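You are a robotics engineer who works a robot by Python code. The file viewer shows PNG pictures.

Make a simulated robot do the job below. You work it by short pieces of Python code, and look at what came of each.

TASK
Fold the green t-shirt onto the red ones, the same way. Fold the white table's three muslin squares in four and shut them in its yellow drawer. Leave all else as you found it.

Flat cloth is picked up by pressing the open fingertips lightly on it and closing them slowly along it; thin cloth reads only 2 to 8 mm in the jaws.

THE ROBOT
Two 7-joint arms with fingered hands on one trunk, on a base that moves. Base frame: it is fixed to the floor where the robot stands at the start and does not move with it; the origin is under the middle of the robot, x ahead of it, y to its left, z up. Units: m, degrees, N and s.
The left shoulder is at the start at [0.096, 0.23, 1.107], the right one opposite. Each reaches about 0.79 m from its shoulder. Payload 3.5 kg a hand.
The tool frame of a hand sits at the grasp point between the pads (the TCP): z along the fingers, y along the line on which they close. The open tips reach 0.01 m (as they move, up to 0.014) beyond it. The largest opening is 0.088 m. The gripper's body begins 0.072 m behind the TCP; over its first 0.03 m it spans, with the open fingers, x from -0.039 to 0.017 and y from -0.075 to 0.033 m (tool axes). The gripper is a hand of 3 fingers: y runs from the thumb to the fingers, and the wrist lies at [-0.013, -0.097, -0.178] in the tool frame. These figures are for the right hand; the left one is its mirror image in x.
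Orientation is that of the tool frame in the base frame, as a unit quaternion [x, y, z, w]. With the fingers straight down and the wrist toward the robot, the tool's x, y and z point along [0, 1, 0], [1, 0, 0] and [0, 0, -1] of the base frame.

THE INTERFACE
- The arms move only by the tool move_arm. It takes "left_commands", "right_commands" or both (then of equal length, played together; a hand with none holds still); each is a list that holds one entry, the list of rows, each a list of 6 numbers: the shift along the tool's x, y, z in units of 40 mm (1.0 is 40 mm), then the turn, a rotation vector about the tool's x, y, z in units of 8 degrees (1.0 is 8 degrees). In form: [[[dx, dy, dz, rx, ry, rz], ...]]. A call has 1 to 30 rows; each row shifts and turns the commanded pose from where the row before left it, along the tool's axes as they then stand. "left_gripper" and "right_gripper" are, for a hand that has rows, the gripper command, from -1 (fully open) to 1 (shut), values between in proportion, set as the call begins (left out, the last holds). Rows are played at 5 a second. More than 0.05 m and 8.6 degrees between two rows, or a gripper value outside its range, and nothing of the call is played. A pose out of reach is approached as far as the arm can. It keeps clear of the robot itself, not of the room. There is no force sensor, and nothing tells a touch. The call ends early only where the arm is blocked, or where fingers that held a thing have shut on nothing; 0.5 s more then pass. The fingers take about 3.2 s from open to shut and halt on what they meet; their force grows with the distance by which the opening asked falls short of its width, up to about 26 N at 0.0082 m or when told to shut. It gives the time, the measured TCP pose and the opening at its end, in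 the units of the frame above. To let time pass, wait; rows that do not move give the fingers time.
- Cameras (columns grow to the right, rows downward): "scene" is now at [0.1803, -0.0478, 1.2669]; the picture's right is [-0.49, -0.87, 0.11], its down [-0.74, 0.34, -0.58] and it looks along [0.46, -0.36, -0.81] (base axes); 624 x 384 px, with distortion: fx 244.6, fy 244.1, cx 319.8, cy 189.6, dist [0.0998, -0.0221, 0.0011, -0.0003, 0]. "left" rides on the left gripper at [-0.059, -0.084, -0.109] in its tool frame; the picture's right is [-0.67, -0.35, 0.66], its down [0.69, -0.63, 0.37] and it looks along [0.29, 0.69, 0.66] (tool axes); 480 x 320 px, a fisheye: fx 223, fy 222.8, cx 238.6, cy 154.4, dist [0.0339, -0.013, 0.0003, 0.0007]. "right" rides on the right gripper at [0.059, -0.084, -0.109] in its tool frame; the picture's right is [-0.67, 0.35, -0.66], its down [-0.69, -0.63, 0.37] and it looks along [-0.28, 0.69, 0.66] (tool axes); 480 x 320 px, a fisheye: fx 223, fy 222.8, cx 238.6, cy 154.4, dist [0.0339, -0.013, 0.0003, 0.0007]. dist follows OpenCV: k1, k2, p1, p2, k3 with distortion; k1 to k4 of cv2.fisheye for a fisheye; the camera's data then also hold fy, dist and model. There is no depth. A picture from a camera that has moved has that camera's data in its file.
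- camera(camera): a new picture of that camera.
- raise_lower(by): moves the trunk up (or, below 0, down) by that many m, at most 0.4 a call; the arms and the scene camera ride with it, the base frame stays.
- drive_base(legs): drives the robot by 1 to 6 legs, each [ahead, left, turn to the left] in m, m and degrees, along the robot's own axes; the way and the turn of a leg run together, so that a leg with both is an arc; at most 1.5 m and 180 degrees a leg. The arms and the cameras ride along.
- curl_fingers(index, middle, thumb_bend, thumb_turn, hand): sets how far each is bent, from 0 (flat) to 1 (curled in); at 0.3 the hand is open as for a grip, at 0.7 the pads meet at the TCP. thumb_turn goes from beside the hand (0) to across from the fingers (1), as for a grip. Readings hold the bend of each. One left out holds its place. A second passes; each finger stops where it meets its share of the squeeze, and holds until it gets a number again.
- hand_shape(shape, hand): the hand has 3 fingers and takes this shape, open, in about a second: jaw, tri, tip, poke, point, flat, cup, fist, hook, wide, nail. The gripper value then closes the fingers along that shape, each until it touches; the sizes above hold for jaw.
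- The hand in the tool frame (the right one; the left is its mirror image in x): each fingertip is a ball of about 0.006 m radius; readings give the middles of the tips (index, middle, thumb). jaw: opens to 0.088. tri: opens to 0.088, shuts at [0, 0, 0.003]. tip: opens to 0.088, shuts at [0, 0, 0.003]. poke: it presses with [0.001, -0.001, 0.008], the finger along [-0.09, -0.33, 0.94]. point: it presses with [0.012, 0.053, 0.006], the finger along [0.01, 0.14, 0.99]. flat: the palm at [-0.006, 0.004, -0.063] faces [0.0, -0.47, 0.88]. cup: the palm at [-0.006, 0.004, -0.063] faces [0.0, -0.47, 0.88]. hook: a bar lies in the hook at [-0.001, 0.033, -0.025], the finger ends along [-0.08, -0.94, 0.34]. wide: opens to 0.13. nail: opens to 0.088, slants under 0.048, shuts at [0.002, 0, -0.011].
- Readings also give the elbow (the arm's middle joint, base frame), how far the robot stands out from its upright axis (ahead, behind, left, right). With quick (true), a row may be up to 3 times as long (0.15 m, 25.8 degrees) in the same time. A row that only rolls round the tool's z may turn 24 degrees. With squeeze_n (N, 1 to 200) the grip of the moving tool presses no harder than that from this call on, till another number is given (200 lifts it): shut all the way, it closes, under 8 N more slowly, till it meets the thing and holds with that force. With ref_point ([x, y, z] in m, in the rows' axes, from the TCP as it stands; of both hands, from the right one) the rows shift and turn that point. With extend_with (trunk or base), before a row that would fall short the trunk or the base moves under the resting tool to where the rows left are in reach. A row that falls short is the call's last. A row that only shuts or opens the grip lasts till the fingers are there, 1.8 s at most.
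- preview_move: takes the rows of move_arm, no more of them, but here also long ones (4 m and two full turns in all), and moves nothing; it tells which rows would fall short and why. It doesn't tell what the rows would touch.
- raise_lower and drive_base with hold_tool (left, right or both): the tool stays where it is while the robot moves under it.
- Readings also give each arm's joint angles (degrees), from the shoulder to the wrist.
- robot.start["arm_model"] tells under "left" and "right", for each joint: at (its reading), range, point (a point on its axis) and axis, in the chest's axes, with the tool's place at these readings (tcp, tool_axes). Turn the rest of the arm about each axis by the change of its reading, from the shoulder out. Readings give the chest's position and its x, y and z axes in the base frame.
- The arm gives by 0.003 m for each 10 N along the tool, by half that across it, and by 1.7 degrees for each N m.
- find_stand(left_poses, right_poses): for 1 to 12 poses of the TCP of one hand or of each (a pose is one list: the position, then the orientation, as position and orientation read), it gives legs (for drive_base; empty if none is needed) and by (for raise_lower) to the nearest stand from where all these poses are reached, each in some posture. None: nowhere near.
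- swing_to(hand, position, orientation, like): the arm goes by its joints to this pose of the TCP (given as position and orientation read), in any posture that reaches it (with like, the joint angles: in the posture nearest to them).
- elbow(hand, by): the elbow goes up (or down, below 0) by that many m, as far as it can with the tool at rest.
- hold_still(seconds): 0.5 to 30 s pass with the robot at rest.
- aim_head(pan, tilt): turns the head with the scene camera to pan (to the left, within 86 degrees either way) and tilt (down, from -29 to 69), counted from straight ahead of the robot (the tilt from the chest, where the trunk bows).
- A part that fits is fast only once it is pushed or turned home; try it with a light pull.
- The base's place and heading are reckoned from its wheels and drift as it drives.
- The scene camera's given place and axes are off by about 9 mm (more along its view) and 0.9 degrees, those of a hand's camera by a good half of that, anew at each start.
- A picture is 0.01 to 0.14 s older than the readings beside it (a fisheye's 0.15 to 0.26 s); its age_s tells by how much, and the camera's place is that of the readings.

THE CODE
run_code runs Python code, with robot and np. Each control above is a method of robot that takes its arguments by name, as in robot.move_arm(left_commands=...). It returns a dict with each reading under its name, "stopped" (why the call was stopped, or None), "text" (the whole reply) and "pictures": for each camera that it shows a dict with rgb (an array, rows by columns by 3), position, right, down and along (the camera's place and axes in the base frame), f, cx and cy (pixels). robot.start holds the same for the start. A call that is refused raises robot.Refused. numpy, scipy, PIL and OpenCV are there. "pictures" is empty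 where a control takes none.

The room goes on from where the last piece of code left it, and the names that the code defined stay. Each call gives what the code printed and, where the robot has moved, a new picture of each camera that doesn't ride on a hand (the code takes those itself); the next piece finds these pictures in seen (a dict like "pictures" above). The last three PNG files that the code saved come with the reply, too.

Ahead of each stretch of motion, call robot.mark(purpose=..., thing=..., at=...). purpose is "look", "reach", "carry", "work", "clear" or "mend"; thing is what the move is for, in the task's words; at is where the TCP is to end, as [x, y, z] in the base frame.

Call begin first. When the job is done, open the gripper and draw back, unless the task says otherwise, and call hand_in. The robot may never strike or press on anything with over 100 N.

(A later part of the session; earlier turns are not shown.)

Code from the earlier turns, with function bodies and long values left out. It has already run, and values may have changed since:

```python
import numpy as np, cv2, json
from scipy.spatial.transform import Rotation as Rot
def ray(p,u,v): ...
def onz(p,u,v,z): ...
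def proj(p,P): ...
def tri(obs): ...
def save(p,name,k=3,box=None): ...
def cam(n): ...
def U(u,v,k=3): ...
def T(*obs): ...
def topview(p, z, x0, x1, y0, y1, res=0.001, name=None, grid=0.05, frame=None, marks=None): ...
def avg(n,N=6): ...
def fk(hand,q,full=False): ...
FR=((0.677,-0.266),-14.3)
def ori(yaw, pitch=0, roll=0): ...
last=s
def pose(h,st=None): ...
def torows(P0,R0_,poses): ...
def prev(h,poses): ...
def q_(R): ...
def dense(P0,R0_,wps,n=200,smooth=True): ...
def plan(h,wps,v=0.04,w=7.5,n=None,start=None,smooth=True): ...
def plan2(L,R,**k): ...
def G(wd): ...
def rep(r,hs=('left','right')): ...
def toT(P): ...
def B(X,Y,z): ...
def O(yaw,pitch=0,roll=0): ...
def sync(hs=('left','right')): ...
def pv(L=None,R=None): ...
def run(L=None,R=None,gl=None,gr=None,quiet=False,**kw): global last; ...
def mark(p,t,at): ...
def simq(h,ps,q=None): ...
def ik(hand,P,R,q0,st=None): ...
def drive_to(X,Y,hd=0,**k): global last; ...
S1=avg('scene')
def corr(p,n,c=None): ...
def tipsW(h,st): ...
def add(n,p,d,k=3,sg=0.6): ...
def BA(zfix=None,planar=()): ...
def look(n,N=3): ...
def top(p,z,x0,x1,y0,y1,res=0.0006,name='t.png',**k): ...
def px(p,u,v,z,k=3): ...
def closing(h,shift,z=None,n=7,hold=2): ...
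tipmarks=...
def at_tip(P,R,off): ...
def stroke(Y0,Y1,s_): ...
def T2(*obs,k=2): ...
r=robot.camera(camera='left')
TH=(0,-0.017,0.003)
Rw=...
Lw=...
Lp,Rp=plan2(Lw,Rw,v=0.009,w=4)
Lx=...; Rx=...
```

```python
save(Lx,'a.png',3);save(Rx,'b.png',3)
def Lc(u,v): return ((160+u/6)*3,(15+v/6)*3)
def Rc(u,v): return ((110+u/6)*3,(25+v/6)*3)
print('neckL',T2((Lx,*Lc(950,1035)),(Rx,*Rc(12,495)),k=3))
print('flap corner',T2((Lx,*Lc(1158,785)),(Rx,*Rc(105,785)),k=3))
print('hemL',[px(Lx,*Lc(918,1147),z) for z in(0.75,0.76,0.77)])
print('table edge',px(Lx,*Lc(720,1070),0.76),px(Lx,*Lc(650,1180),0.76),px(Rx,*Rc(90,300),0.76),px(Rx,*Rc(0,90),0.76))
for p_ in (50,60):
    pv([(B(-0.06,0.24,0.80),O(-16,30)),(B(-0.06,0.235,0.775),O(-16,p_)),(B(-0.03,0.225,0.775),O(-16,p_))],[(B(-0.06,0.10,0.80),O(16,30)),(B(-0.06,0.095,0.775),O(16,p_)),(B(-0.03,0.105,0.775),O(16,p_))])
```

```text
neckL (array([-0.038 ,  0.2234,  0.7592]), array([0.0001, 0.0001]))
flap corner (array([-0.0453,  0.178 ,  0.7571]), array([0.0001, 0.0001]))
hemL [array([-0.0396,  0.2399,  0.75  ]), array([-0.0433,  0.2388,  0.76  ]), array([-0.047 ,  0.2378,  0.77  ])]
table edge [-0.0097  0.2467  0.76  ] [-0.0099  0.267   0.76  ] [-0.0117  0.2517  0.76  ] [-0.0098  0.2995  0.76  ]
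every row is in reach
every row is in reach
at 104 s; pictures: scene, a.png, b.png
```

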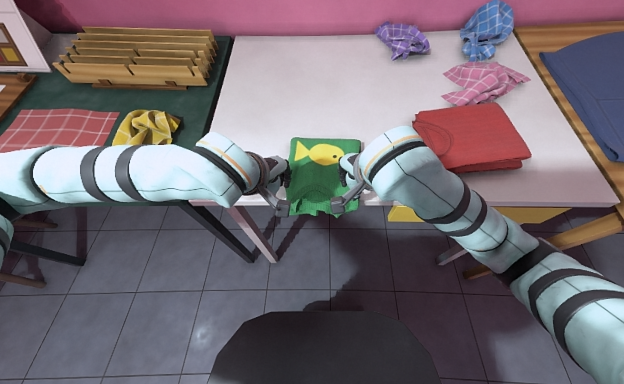

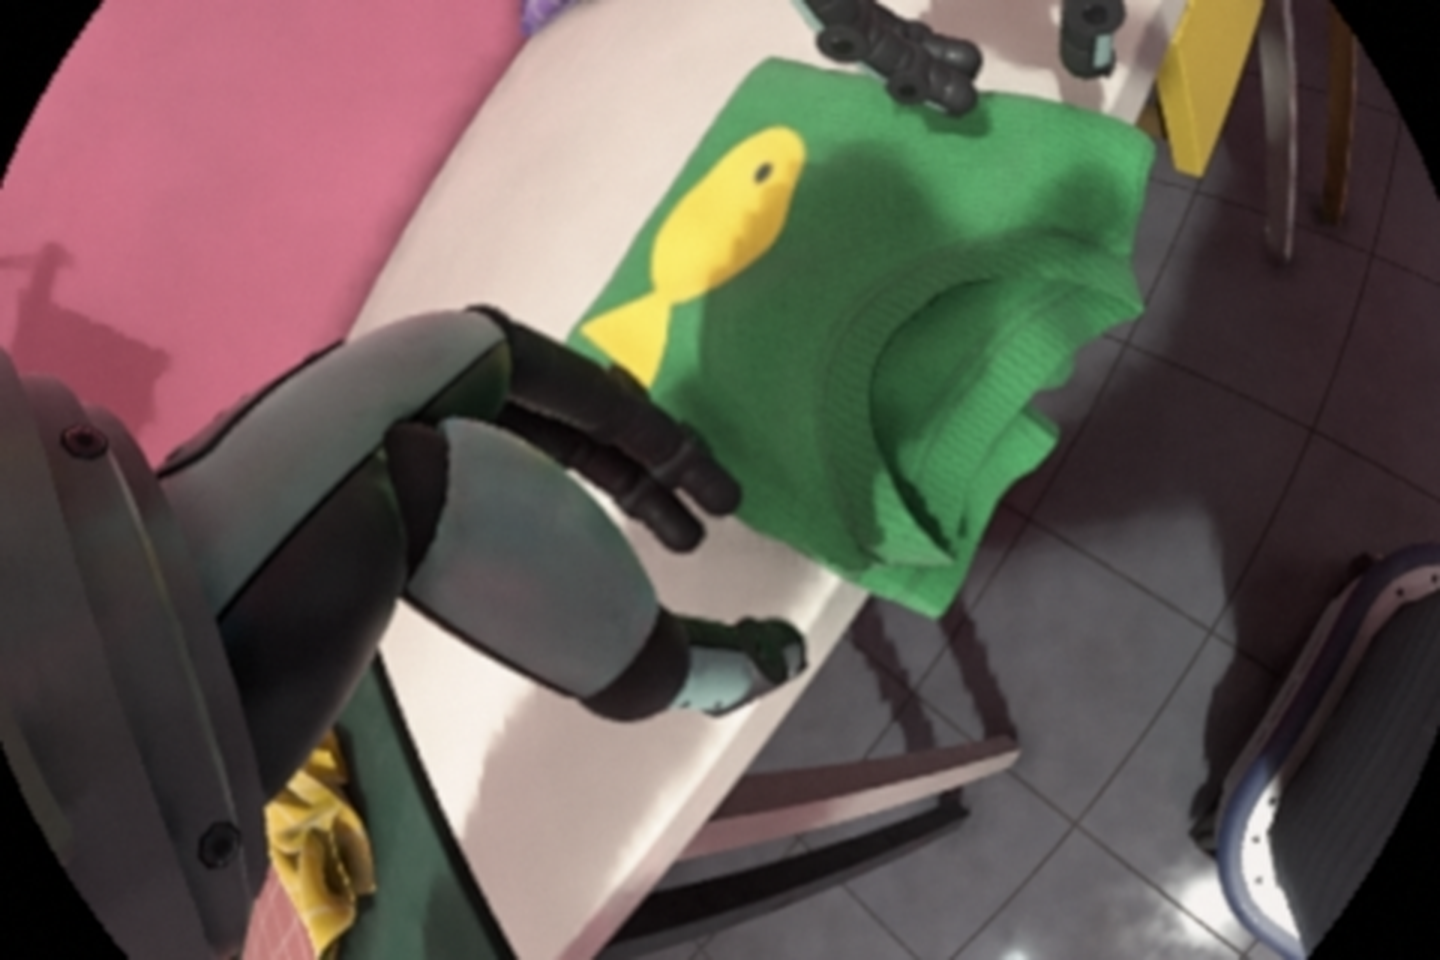

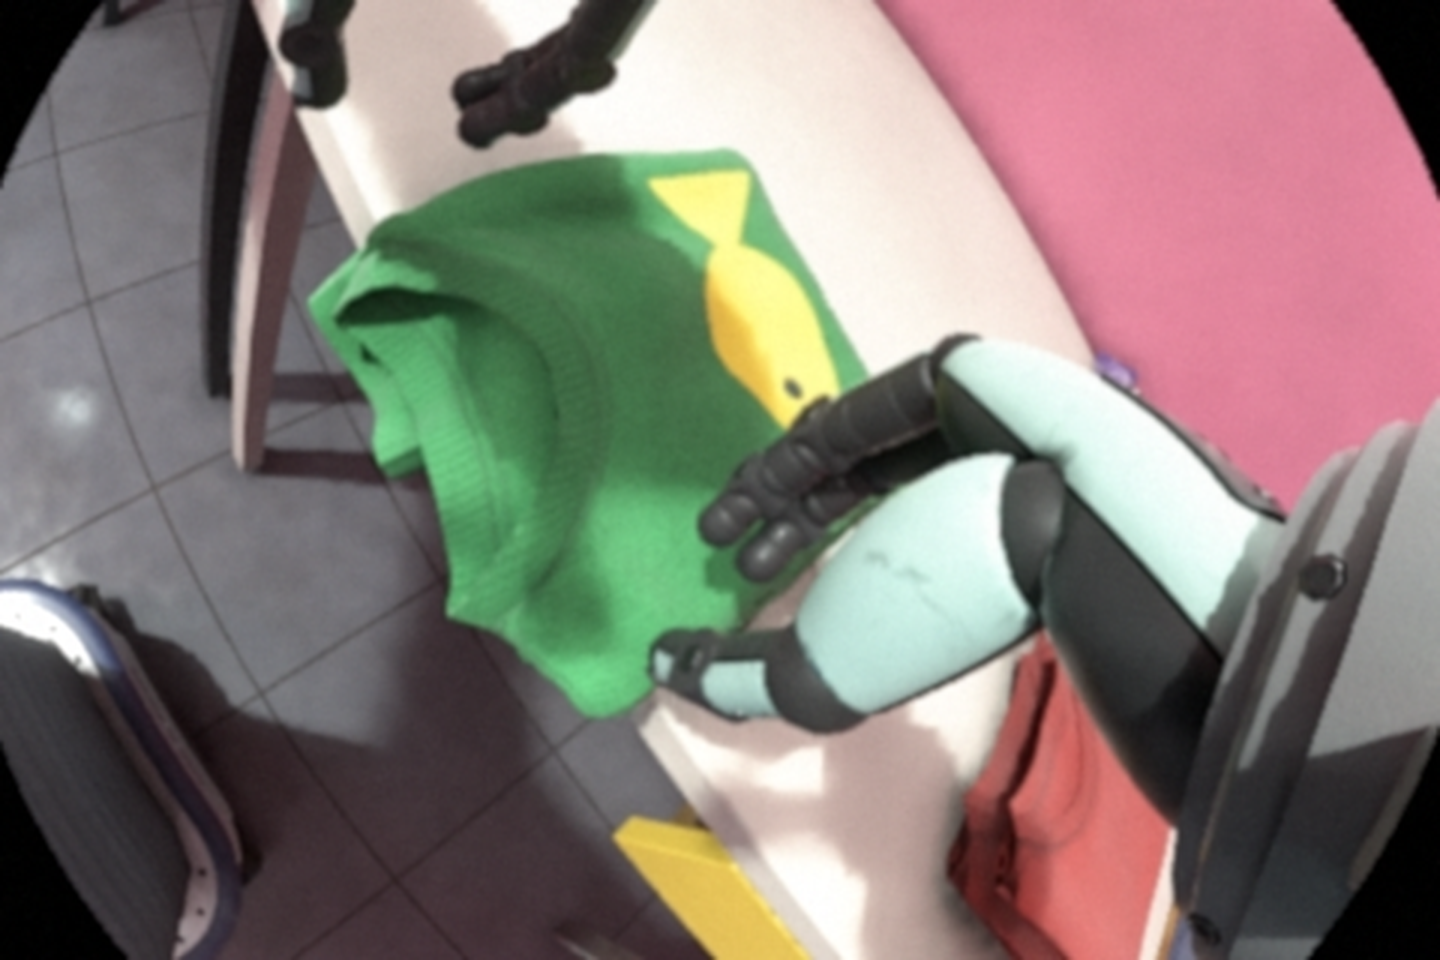

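```python
mark('reach','green t-shirt',B(-0.012,0.222,0.778))
Lw=[(B(-0.052,0.245,0.822),O(-17,25)),(B(-0.072,0.24,0.79),O(-15,55)),(B(-0.068,0.236,0.766),O(-15,68))]
Rw=[(B(-0.052,0.10,0.822),O(17,25)),(B(-0.072,0.092,0.79),O(15,55)),(B(-0.068,0.09,0.766),O(15,68))]
Lp,Rp=plan2(Lw,Rw,v=0.025,w=7)
if pv(Lp,Rp):
    run(Lp,Rp,gl=G(0.06),gr=G(0.06))
    print(last['left_elbow'],toT(last['left_elbow']),toT(last['right_elbow']))
    Lx=look('left');Rx=look('right')
    save(Lx,'a.png',3);save(Rx,'b.png',3)
    Sx=look('scene'); top(Sx,0.765,-0.12,0.22,0.0,0.34,res=0.0004,name='t.png',grid=0.02,marks=tipmarks('left')+tipmarks('right'));
```

```text
left hand would fall short: row 4, 5, 6, 7, 8, 9, 10 (row 4: the arm would meet the robot's body; short by 0.003 m and 3.0 degrees; another posture of the arm reaches the last pose; with extend_with the robot looks for a place from which the rows are in reach)
at 104 s; pictures: scene
```

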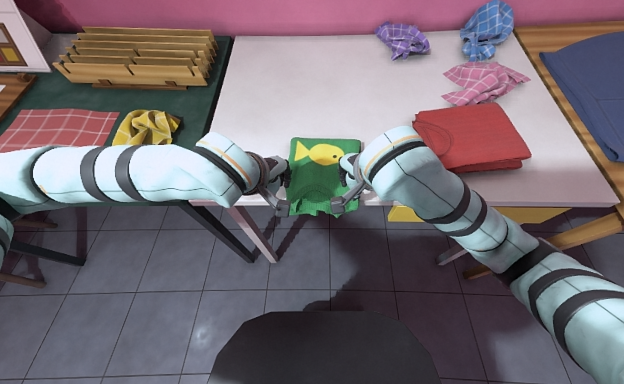

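```python
r=drive_to(-0.535,0.166)
Lw=[(B(-0.10,0.245,0.80),O(-17,35)),(B(-0.068,0.236,0.766),O(-15,68))]
Rw=[(B(-0.10,0.095,0.80),O(17,35)),(B(-0.068,0.09,0.766),O(15,68))]
Lp,Rp=plan2(Lw,Rw,v=0.025,w=7)
if pv(Lp,Rp):
    run(Lp,Rp,gl=G(0.06),gr=G(0.06))
    print(last['left_elbow'],toT(last['left_elbow']),toT(last['right_elbow']))
    Lx=look('left');Rx=look('right')
    save(Lx,'a.png',3);save(Rx,'b.png',3)
    Sx=look('scene'); top(Sx,0.765,-0.12,0.22,0.0,0.34,res=0.0004,name='t.png',grid=0.02,marks=tipmarks('left')+tipmarks('right'));
```

```text
leg [-0.099 -0.002  0.2  ] stand [-0.533  0.162  0.   ] -0.1 None
every row is in reach
left tbl [-0.0667  0.2353  0.7659] err mm [ 1.1 -1.  -0.1] deg 0.2 w 0.0585 q [40, 41, -83, 106, -53, -90, 142]
right tbl [-0.0663  0.0901  0.7655] err mm [ 1.7 -0.3 -0.5] deg 0.3 w 0.0603 q [22, 35, -61, 106, -74, -67, 133]
[0.52, 0.349, 0.865] [-0.30403986  0.55716583  0.865     ] [-0.38194481 -0.22222548  0.823     ]
at 108 s; pictures: scene, a.png, b.png, t.png
```

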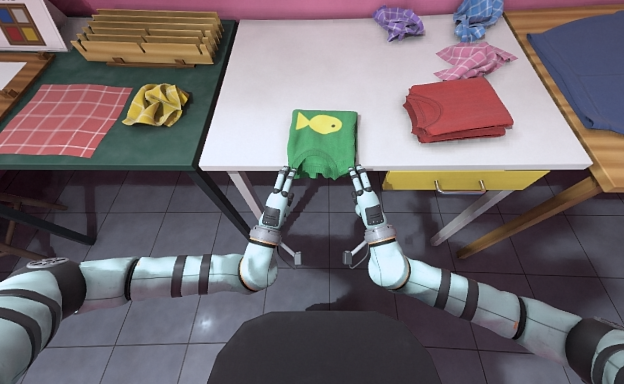

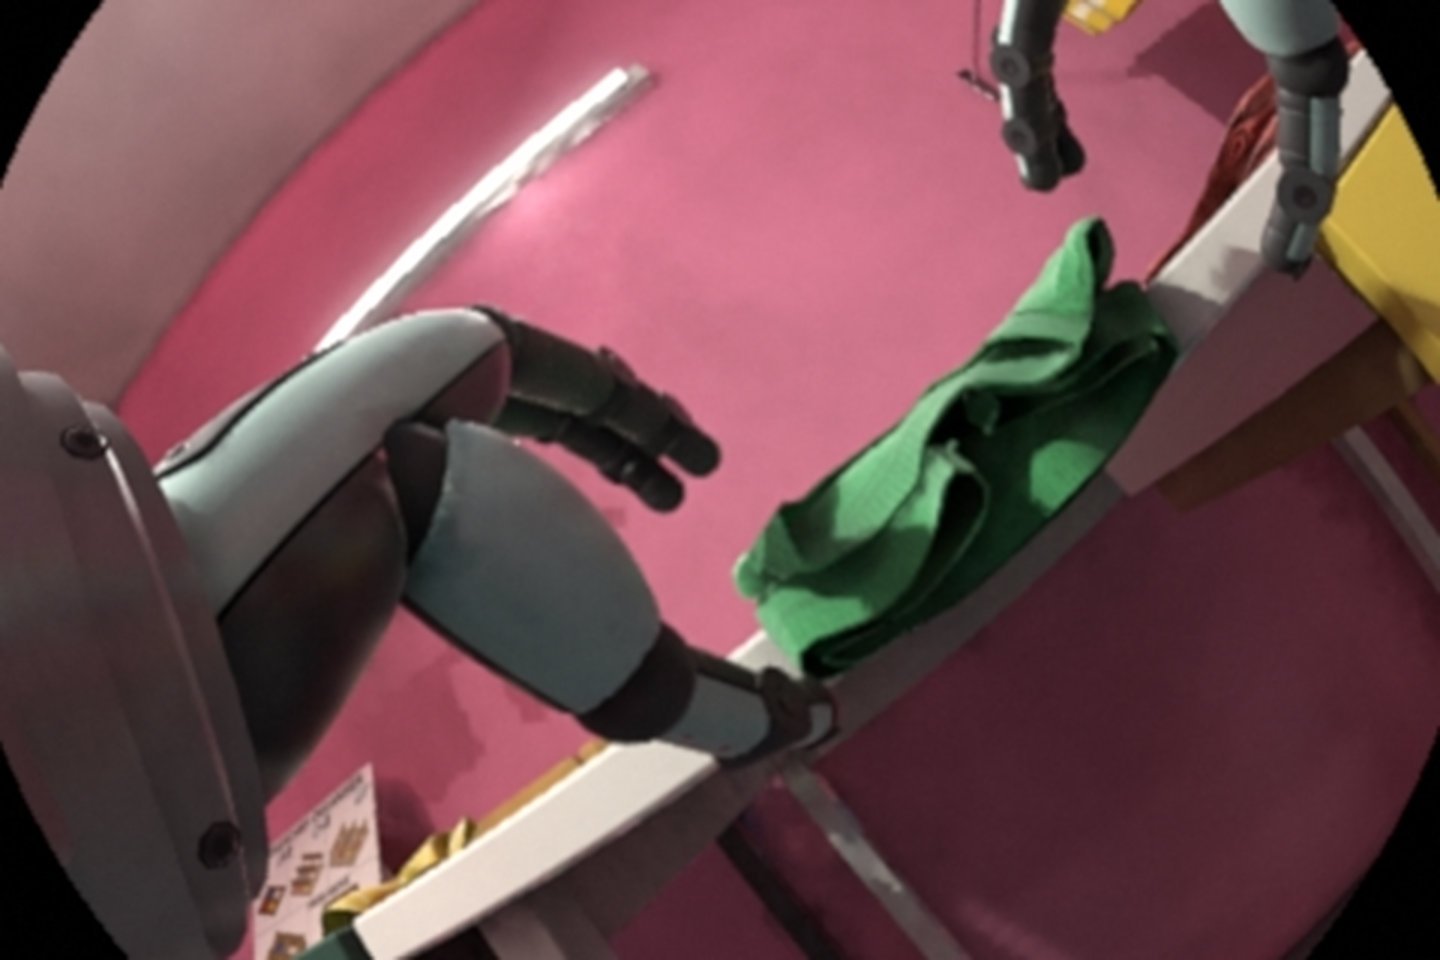

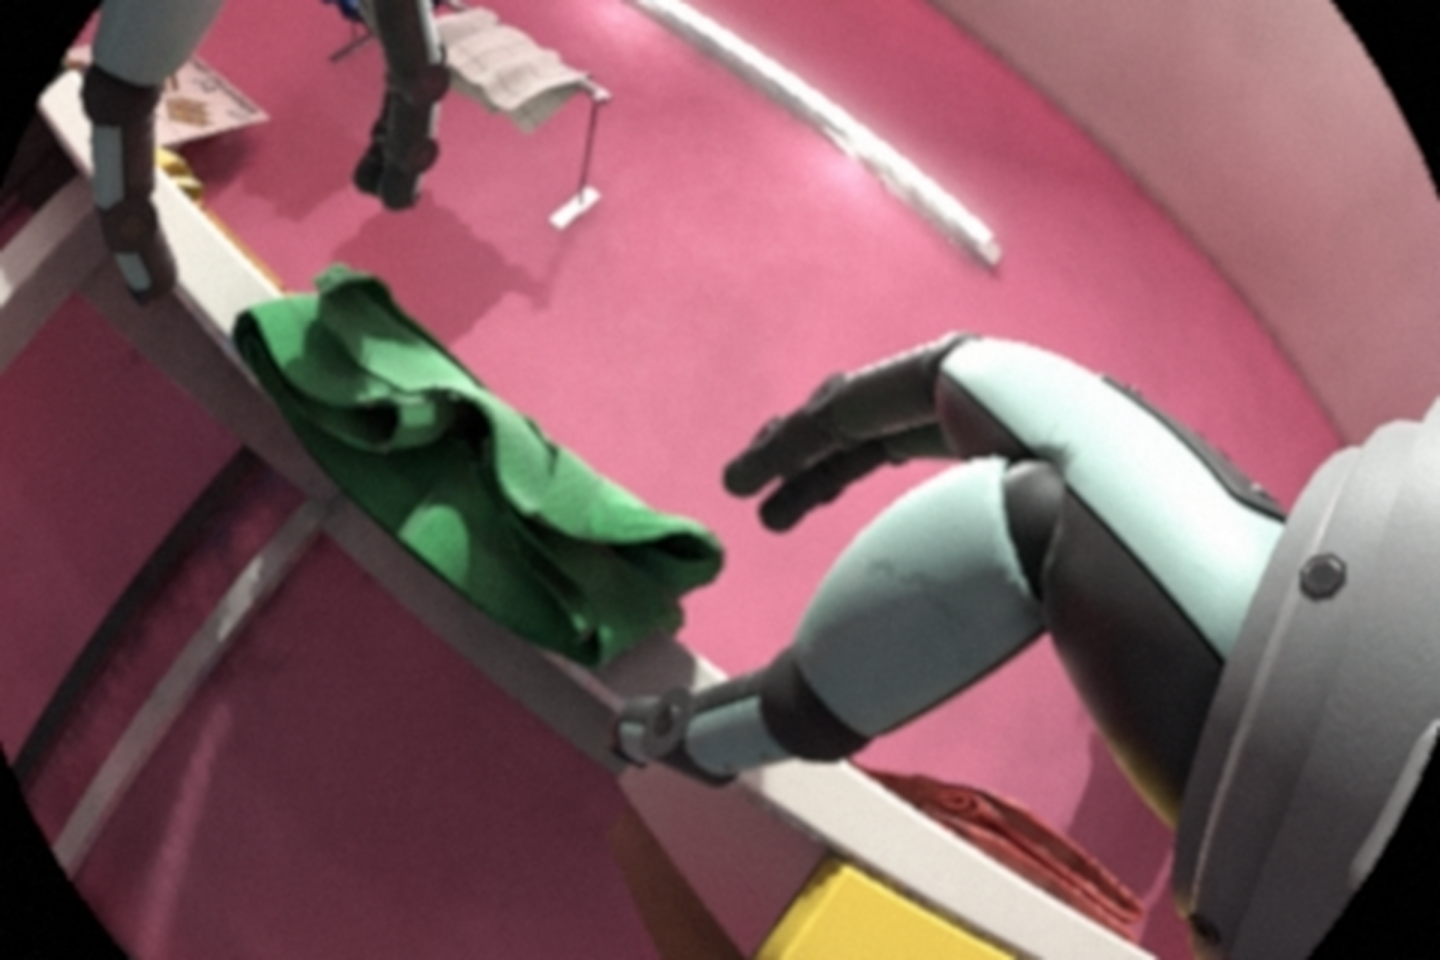

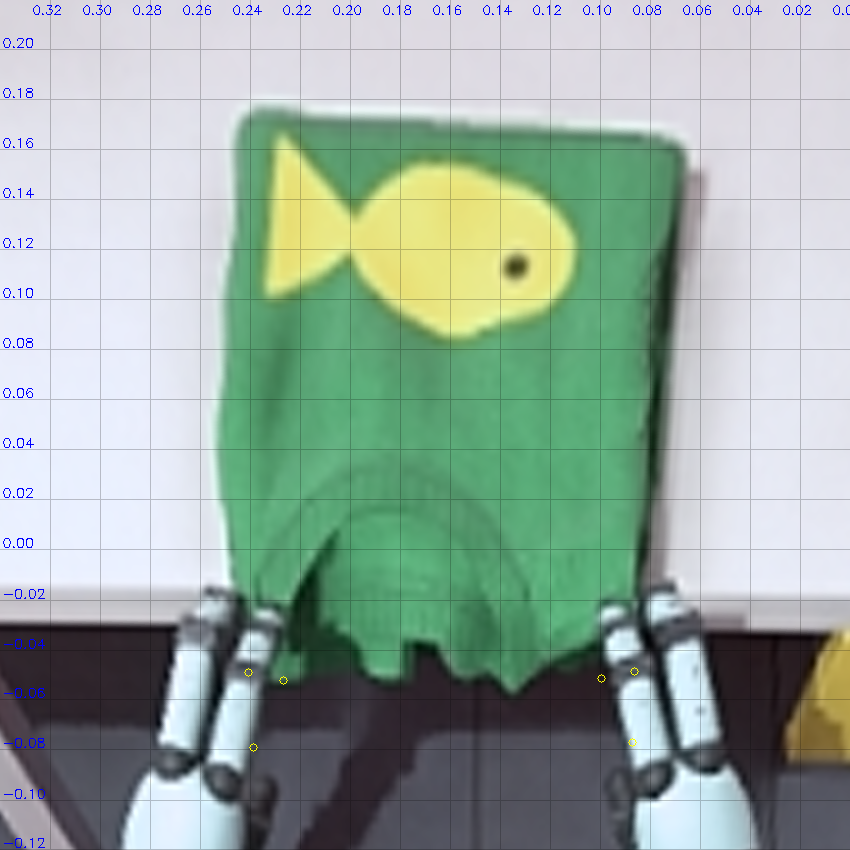

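```python
print('hemL',T2((Lx,812,676),(Rx,234,322),k=3))
print('hemR',T2((Lx,1177,350),(Rx,594,667),k=3))
print('shoulderR',T2((Lx,1095,220),(Rx,722,555),k=3))
print('shoulderL',T2((Lx,738,568),(Rx,338,266),k=3))
print('hem mid',T2((Lx,1065,512),(Rx,415,555),k=3))
print('drawer top-left',T2((Lx,1318,228),(Rx,830,860),k=3))
for p,u,v in [(Lx,355,920),(Lx,730,655),(Rx,860,762),(Rx,1150,945),(Rx,690,650)]:
    o,d=ray(p,*U(u,v)); print('edge at z=.76',px(p,u,v,0.76))
```

```text
hemL (array([-0.0416,  0.239 ,  0.7388]), array([0.0007, 0.0007]))
hemR (array([-0.0259,  0.0974,  0.7379]), array([0.0012, 0.0012]))
shoulderR (array([-0.0364,  0.0889,  0.7826]), array([0.0008, 0.0008]))
shoulderL (array([-0.025 ,  0.2395,  0.7767]), array([0.0006, 0.0006]))
hem mid (array([-0.0168,  0.1567,  0.729 ]), array([0.0002, 0.0002]))
drawer top-left (array([-0.0119, -0.0031,  0.7304]), array([0.0004, 0.0004]))
edge at z=.76 [0.0081 0.4778 0.76  ]
edge at z=.76 [-0.0112  0.259   0.76  ]
edge at z=.76 [-0.0255  0.0145  0.76  ]
edge at z=.76 [-0.0296 -0.1598  0.76  ]
edge at z=.76 [-0.0082  0.0753  0.76  ]
at 108 s; pictures: none, as the robot has not moved
```

```python
def thumb_at(X,Y,z,R,w): return at_tip(B(X,Y,z),R,(0,-(w/2+0.006),0.002))
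RL_,RR_=O(-14,72),O(14,72)
Lw=[thumb_at(-0.06,0.232,0.717,RL_,0.08),thumb_at(-0.016,0.224,0.719,RL_,0.08),thumb_at(-0.019,0.224,0.733,RL_,0.08),thumb_at(-0.019,0.224,0.753,RL_,0.08)]
Rw=[thumb_at(-0.06,0.095,0.717,RR_,0.08),thumb_at(-0.016,0.104,0.719,RR_,0.08),thumb_at(-0.0205,0.104,0.733,RR_,0.08),thumb_at(-0.0205,0.104,0.753,RR_,0.08)]
Lp,Rp=plan2(Lw,Rw,v=0.007)
print(len(Lp))
if pv(Lp,Rp):
    run(Lp,Rp,gl=G(0.08),gr=G(0.08))
    print(np.round(tipmarks('left')+tipmarks('right'),3))
    Lx=look('left');Rx=look('right')
    save(Lx,'a.png',2.5);save(Rx,'b.png',2.5)
```

```text
15
every row is in reach
left tbl [-0.0059  0.221   0.7961] err mm [ 1.1 -0.3 -1.3] deg 0.3 w 0.0795 q [46, 38, -78, 100, -51, -86, 142]
right tbl [-0.0076  0.1074  0.7964] err mm [ 1.1  0.1 -1. ] deg 0.4 w 0.0825 q [30, 31, -58, 100, -72, -65, 132]
[[ 0.009  0.212  0.839]
 [ 0.013  0.225  0.839]
 [-0.018  0.224  0.751]
 [ 0.009  0.117  0.838]
 [ 0.011  0.103  0.839]
 [-0.02   0.104  0.75 ]]
at 112 s; pictures: scene, a.png, b.png
```

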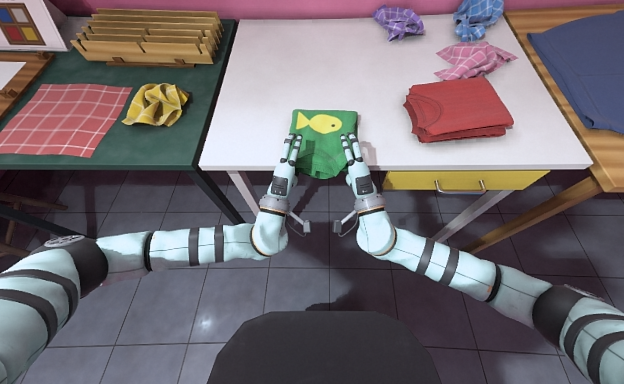

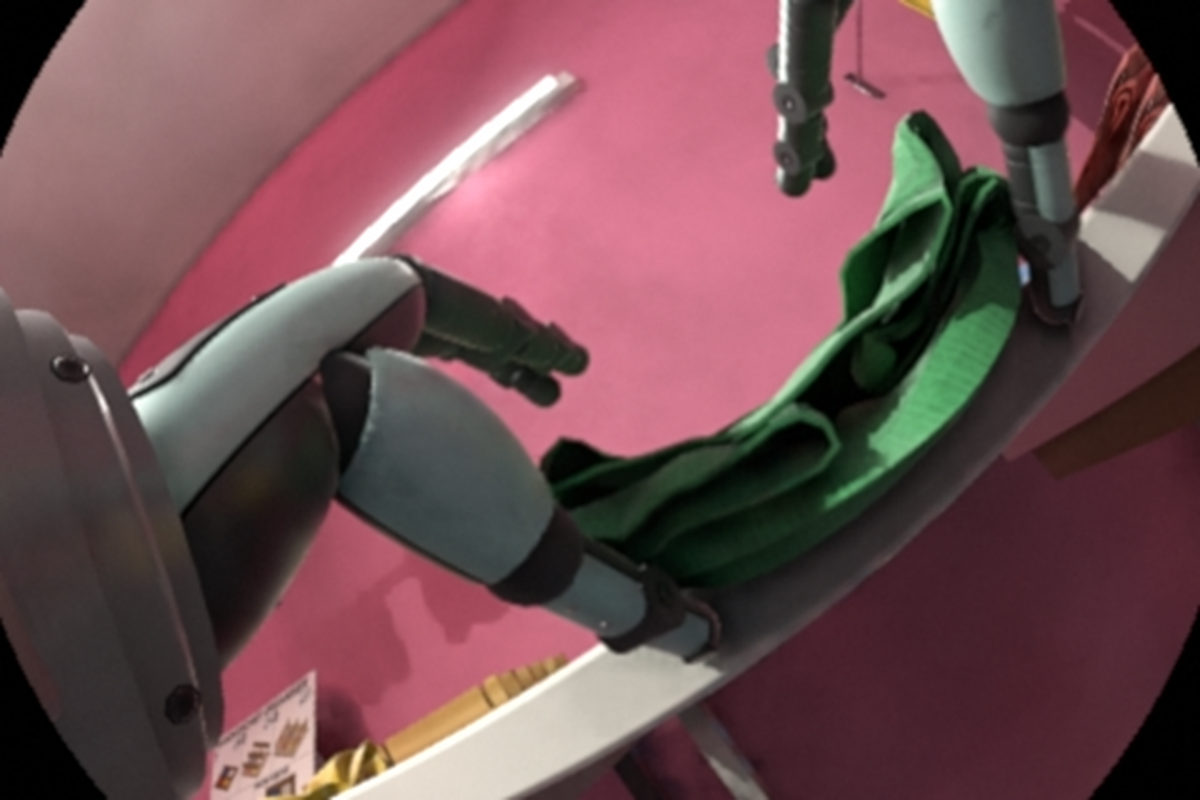

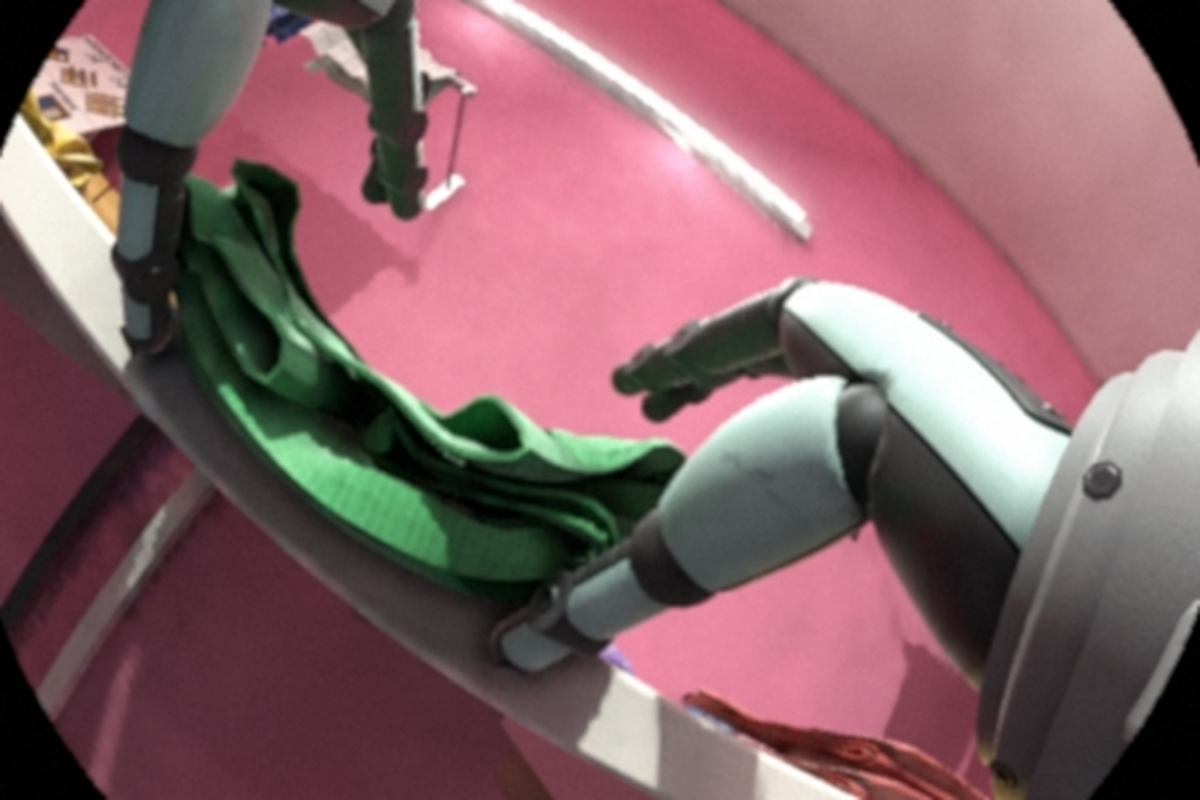

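```python
Lp=plan('left',[(B(-0.010,0.223,0.782),RL_)],n=13);Rp=plan('right',[(B(-0.011,0.105,0.782),RR_)],n=13)
run(Lp+[Lp[-1]]*4,Rp+[Rp[-1]]*4,gl=1,gr=1)
print(last['left_fingertips'],last['right_fingertips'])
mark('carry','green t-shirt',B(0.13,-0.08,0.83))
Lw=[(B(-0.005,0.225,0.81),O(-15,64)),(B(0.012,0.226,0.85),O(-16,52))]
Rw=[(B(-0.007,0.103,0.81),O(15,64)),(B(0.008,0.102,0.85),O(16,52))]
run(*plan2(Lw,Rw,v=0.015))
print(last['left_fingertips'],last['right_fingertips'])
Lx=look('left');Rx=look('right')
save(Lx,'a.png',2.5);save(Rx,'b.png',2.5)
```

```text
left tbl [-0.0138  0.2225  0.7805] err mm [-3.8  0.4 -1.5] deg 0.9 w 0.0 q [45, 37, -80, 98, -52, -87, 144]
right tbl [-0.0088  0.1057  0.7815] err mm [ 2.3  0.1 -0.5] deg 0.4 w 0.01 q [30, 30, -59, 96, -74, -65, 136]
[[-0.0047, -0.002, 0.0019], [0.0088, -0.0008, 0.0024], [0.0002, -0.0229, 0.0041]] [[0.0042, 0.0192, 0.0051], [-0.0093, -0.0012, 0.0022], [0.0055, -0.004, -0.0031]]
left tbl [0.0131 0.2256 0.8492] err mm [ 1.  -0.6 -0.8] deg 0.2 w 0.0 q [56, 48, -73, 119, -16, -78, 119]
right tbl [0.0097 0.1026 0.8488] err mm [ 1.8  0.1 -1.2] deg 0.3 w 0.0074 q [37, 38, -51, 119, -22, -62, 95]
[[-0.0041, 0.0005, 0.0032], [0.0061, 0.0002, 0.0041], [-0.001, -0.015, 0.0058]] [[0.0042, 0.0192, 0.0012], [-0.0092, -0.0012, 0.0032], [0.0065, -0.0004, 0.0001]]
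at 118 s; pictures: scene, a.png, b.png
```

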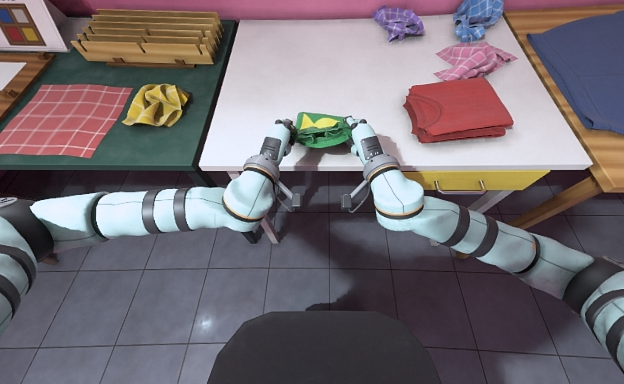

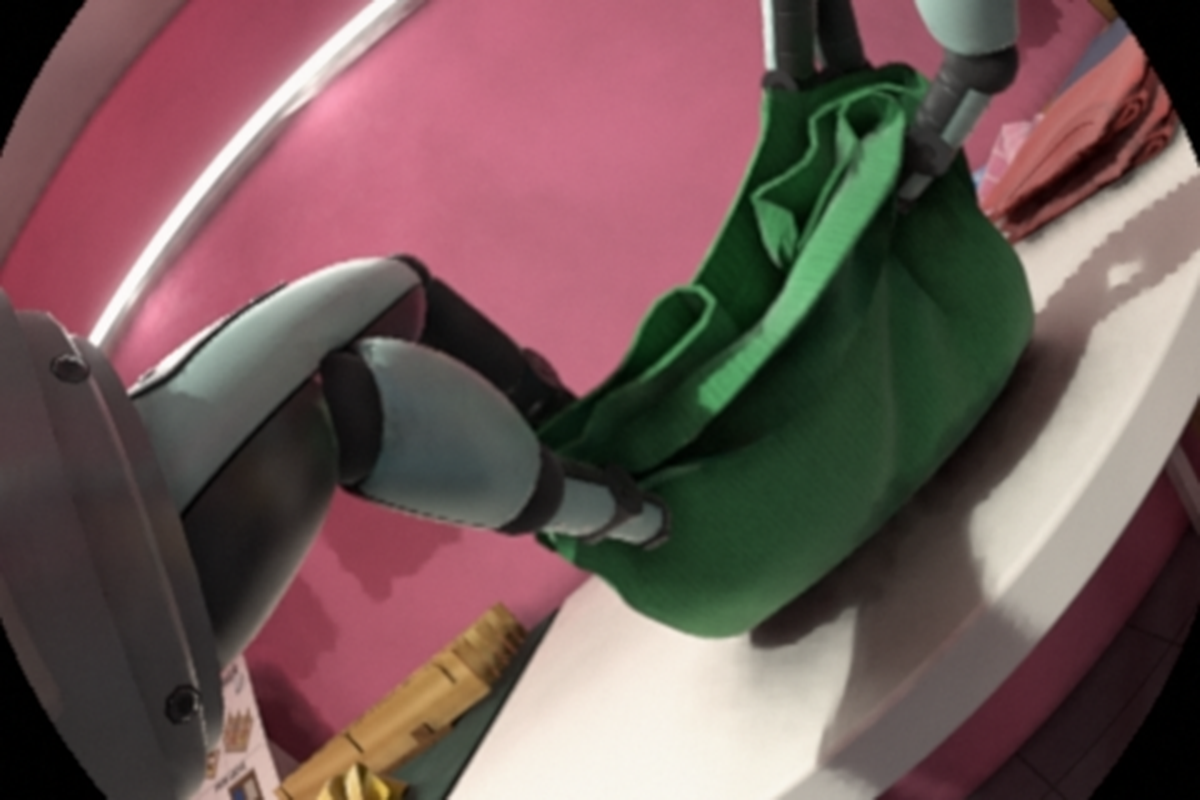

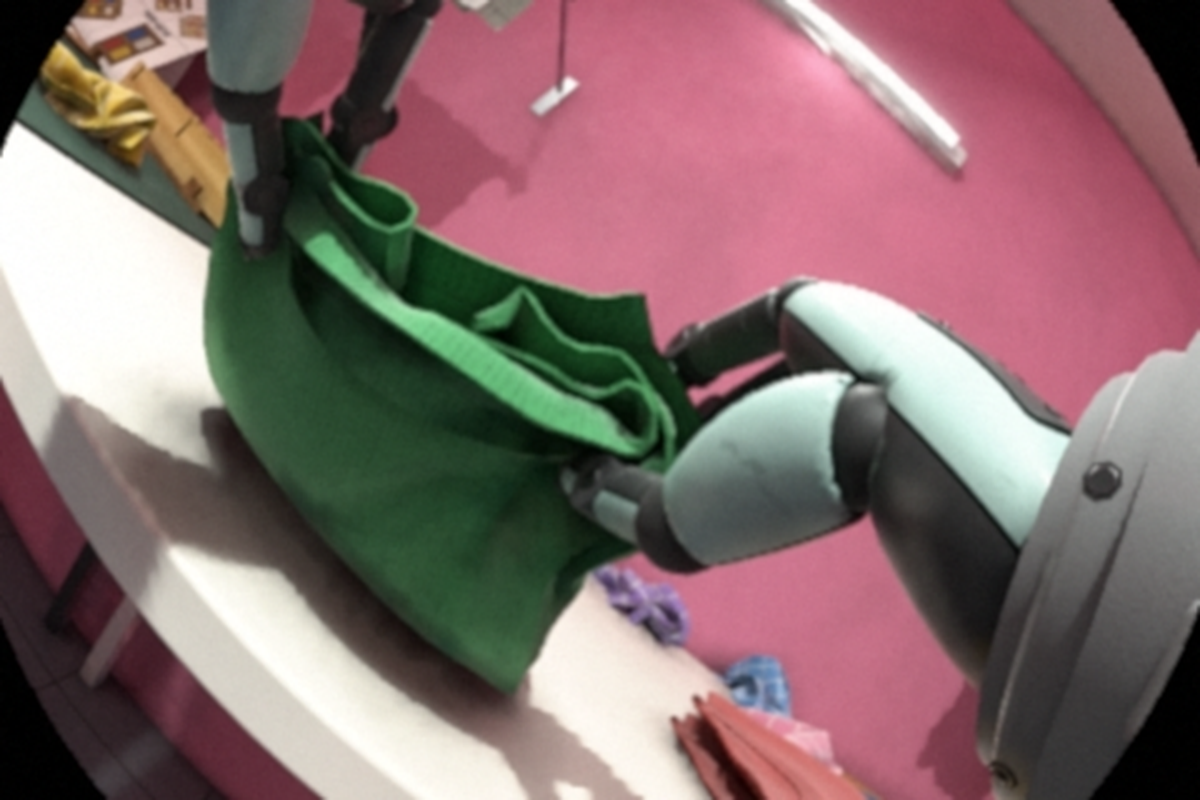

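```python
S3=look('scene');save(S3,'c.png',8,(390,60,530,160))
Lw=[(B(0.055,0.227,0.915),O(-17,45)),(B(0.085,0.227,0.965),O(-17,42)),(B(0.085,0.227,1.015),O(-17,42))]
Rw=[(B(0.050,0.101,0.915),O(17,45)),(B(0.080,0.101,0.965),O(17,42)),(B(0.080,0.101,1.015),O(17,42))]
Lp,Rp=plan2(Lw,Rw,v=0.022)
if pv(Lp,Rp):
    run(Lp,Rp)
    Lx=look('left');Rx=look('right')
    save(Lx,'a.png',2.5);save(Rx,'b.png',2.5)
def rel(stand,P,R):
    # pose for a robot at stand (X,Y,hd table) expressed as if the robot stood where it stands now
    x,y,h=last['robot x, y, heading'];o=B(stand[0],stand[1],0)
    Q=Rot.from_euler('z',h-(FR[1]+stand[2]),degrees=True).as_matrix()
    return Q@(np.array(P)-o)+np.array([x,y,0]),Q@R
for stand in[(-0.33,0.28,-45),(-0.35,0.25,-50),(-0.33,0.25,-40)]:
    print(stand)
    pv([rel(stand,B(0.208,-0.21,1.0),O(-100,42)),rel(stand,B(0.2,-0.13,0.93),O(-100,45)),rel(stand,B(0.194,-0.084,0.835),O(-98,55)),rel(stand,B(0.19,-0.03,0.835),O(-98,55))],[rel(stand,B(0.086,-0.225,1.0),O(-66,42)),rel(stand,B(0.078,-0.145,0.93),O(-66,45)),rel(stand,B(0.072,-0.10,0.835),O(-68,55)),rel(stand,B(0.06,-0.05,0.835),O(-68,55))])
```

```text
every row is in reach
left tbl [0.0868 0.2266 1.0145] err mm [ 1.7 -0.9 -0.5] deg 0.2 w 0.0 q [84, 57, -64, 117, 31, -72, 101]
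right tbl [0.0824 0.1017 1.0138] err mm [ 2.5  0.1 -1.2] deg 0.4 w 0.0059 q [66, 44, -40, 117, 32, -78, 80]
(-0.33, 0.28, -45)
every row is in reach
(-0.35, 0.25, -50)
every row is in reach
(-0.33, 0.25, -40)
every row is in reach
at 121 s; pictures: scene, c.png, a.png, b.png
```

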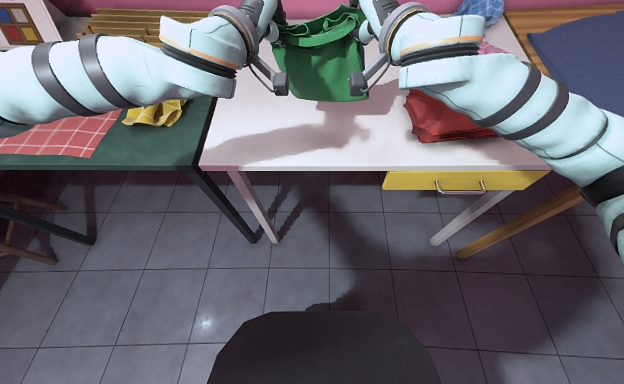

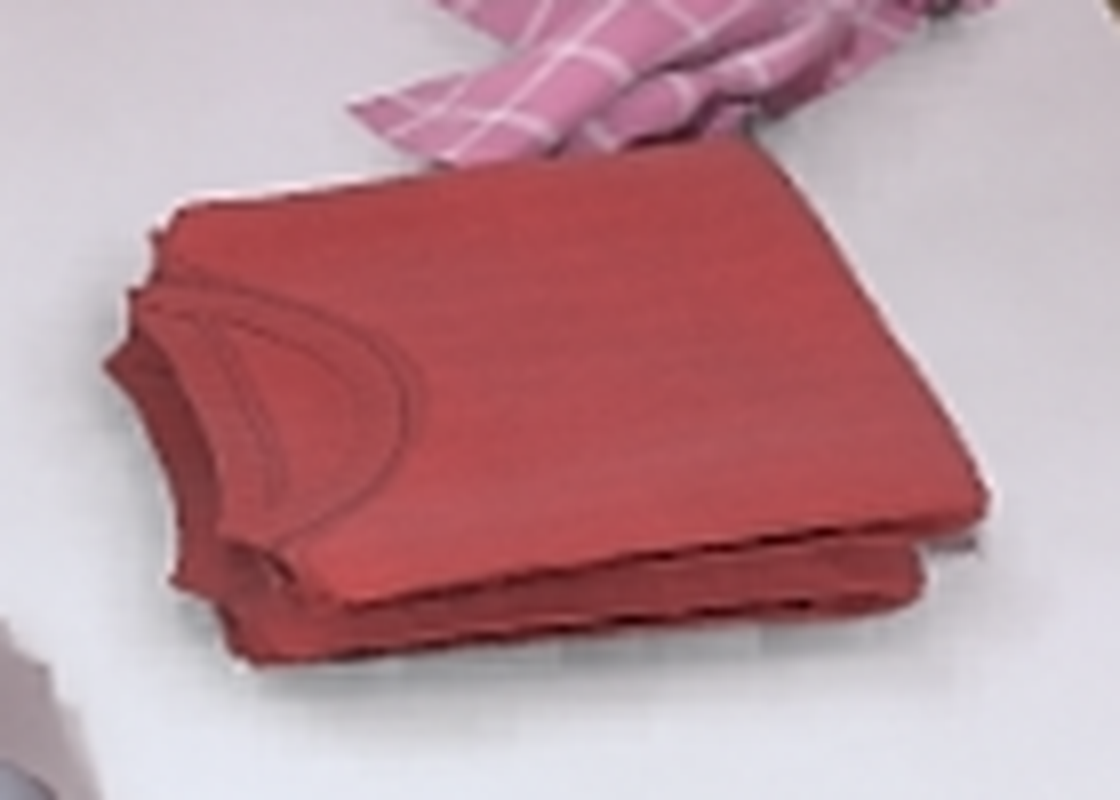

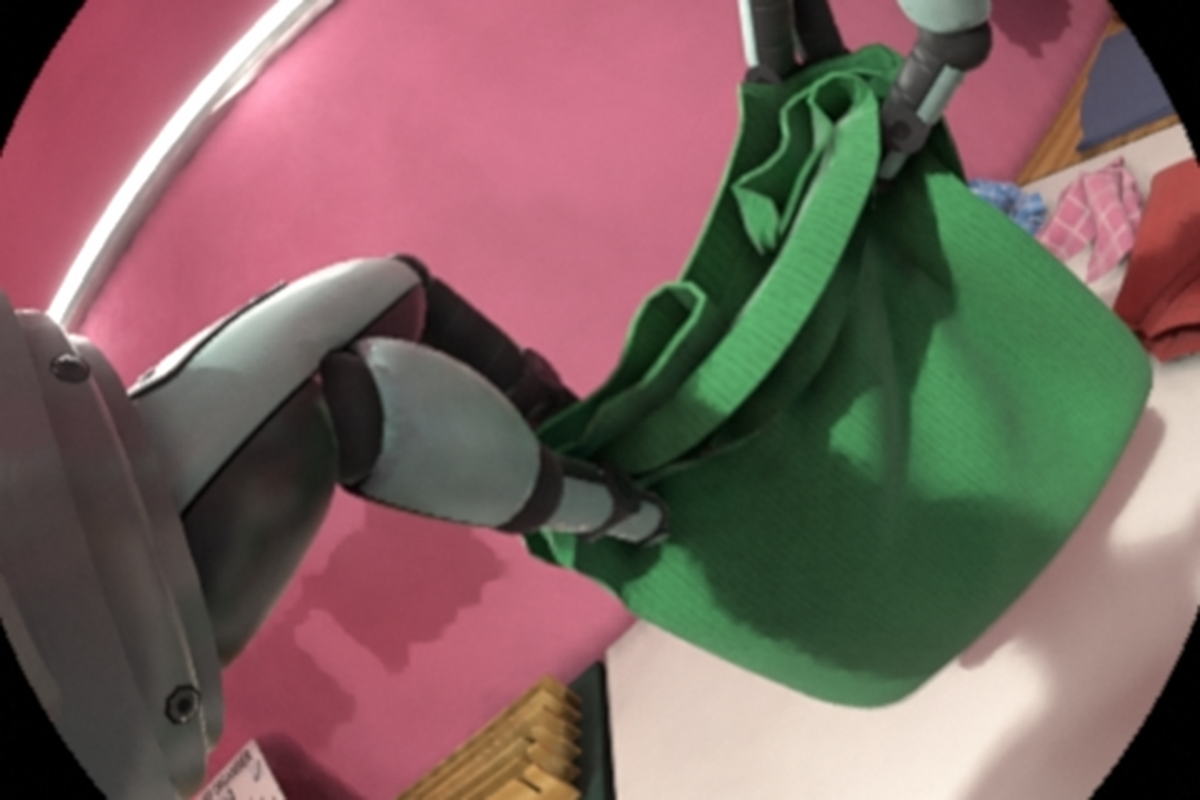

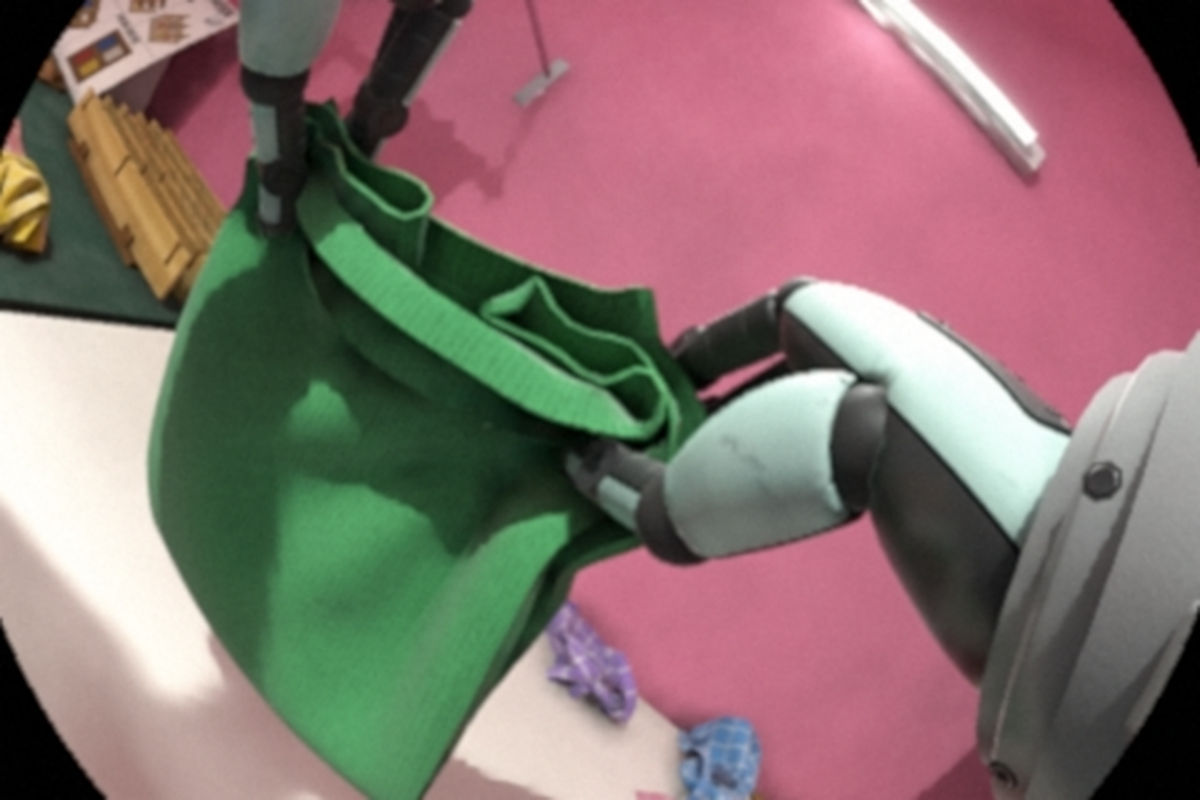

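```python
Sx=look('scene')
print('botL',T2((Lx,875,708),(Rx,152,505),(Sx,295*2.5,97*2.5),k=2.5))
print('botR',T2((Lx,1152,368),(Sx,367*2.5,99*2.5),k=2.5))
def S8(u,v,x0=390,y0=60): return ((x0+u/8)*3,(y0+v/8)*3)
S1c=corr(S1,'scene')
for nm,a,b in[('farL',S8(180,208),(1298,517)),('farR',S8(745,135),(1575,490)),('nearR',S8(988,500),(1722,715)),('nearL',S8(335,603),(1395,757)),('neck far',S8(130,290),(1275,541)),('collar',S8(410,400),(1424,640))]:
    print(nm,T2((S3,*a),(S1c,*b),k=3),px(S3,*a,0.808))
r=drive_to(-0.34,0.27,-45)
rep(r)
Lx=look('left');Rx=look('right');Sx=look('scene')
save(Lx,'a.png',2.5);save(Rx,'b.png',2.5);save(Sx,'c.png',2.5)
```

```text
botL (array([0.1336, 0.2291, 0.8424]), array([0.0026, 0.0024, 0.0007]))
botR (array([0.0734, 0.0657, 0.8876]), array([0.0017, 0.0017]))
farL (array([ 0.2298, -0.0858,  0.7884]), array([0.0012, 0.0012])) [ 0.206  -0.0768  0.808 ]
farR (array([ 0.2418, -0.2699,  0.7986]), array([0.0009, 0.0009])) [ 0.2289 -0.26    0.808 ]
nearR (array([ 0.0792, -0.2913,  0.7955]), array([0.0001, 0.0001])) [ 0.0675 -0.2793  0.808 ]
nearL (array([ 0.0518, -0.102 ,  0.7898]), array([0.0006, 0.0006])) [ 0.0362 -0.0925  0.808 ]
neck far (array([ 0.2277, -0.079 ,  0.757 ]), array([0.0003, 0.0003])) [ 0.1686 -0.055   0.808 ]
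collar (array([ 0.1262, -0.137 ,  0.7981]), array([0.0002, 0.0002])) [ 0.116  -0.1308  0.808 ]
leg [  0.14    0.178 -44.9  ] stand [-0.343  0.274  0.   ] -45.9 None
left tbl [ 0.1395 -0.1302  1.0135] err mm [0. 0. 0.] deg 0.0 w 0.0 q [84, 57, -64, 117, 31, -72, 101]
right tbl [ 0.0468 -0.214   1.0133] err mm [0. 0. 0.] deg 0.0 w 0.0059 q [66, 44, -40, 117, 32, -77, 80]
at 125 s; pictures: scene, a.png, b.png, c.png
```

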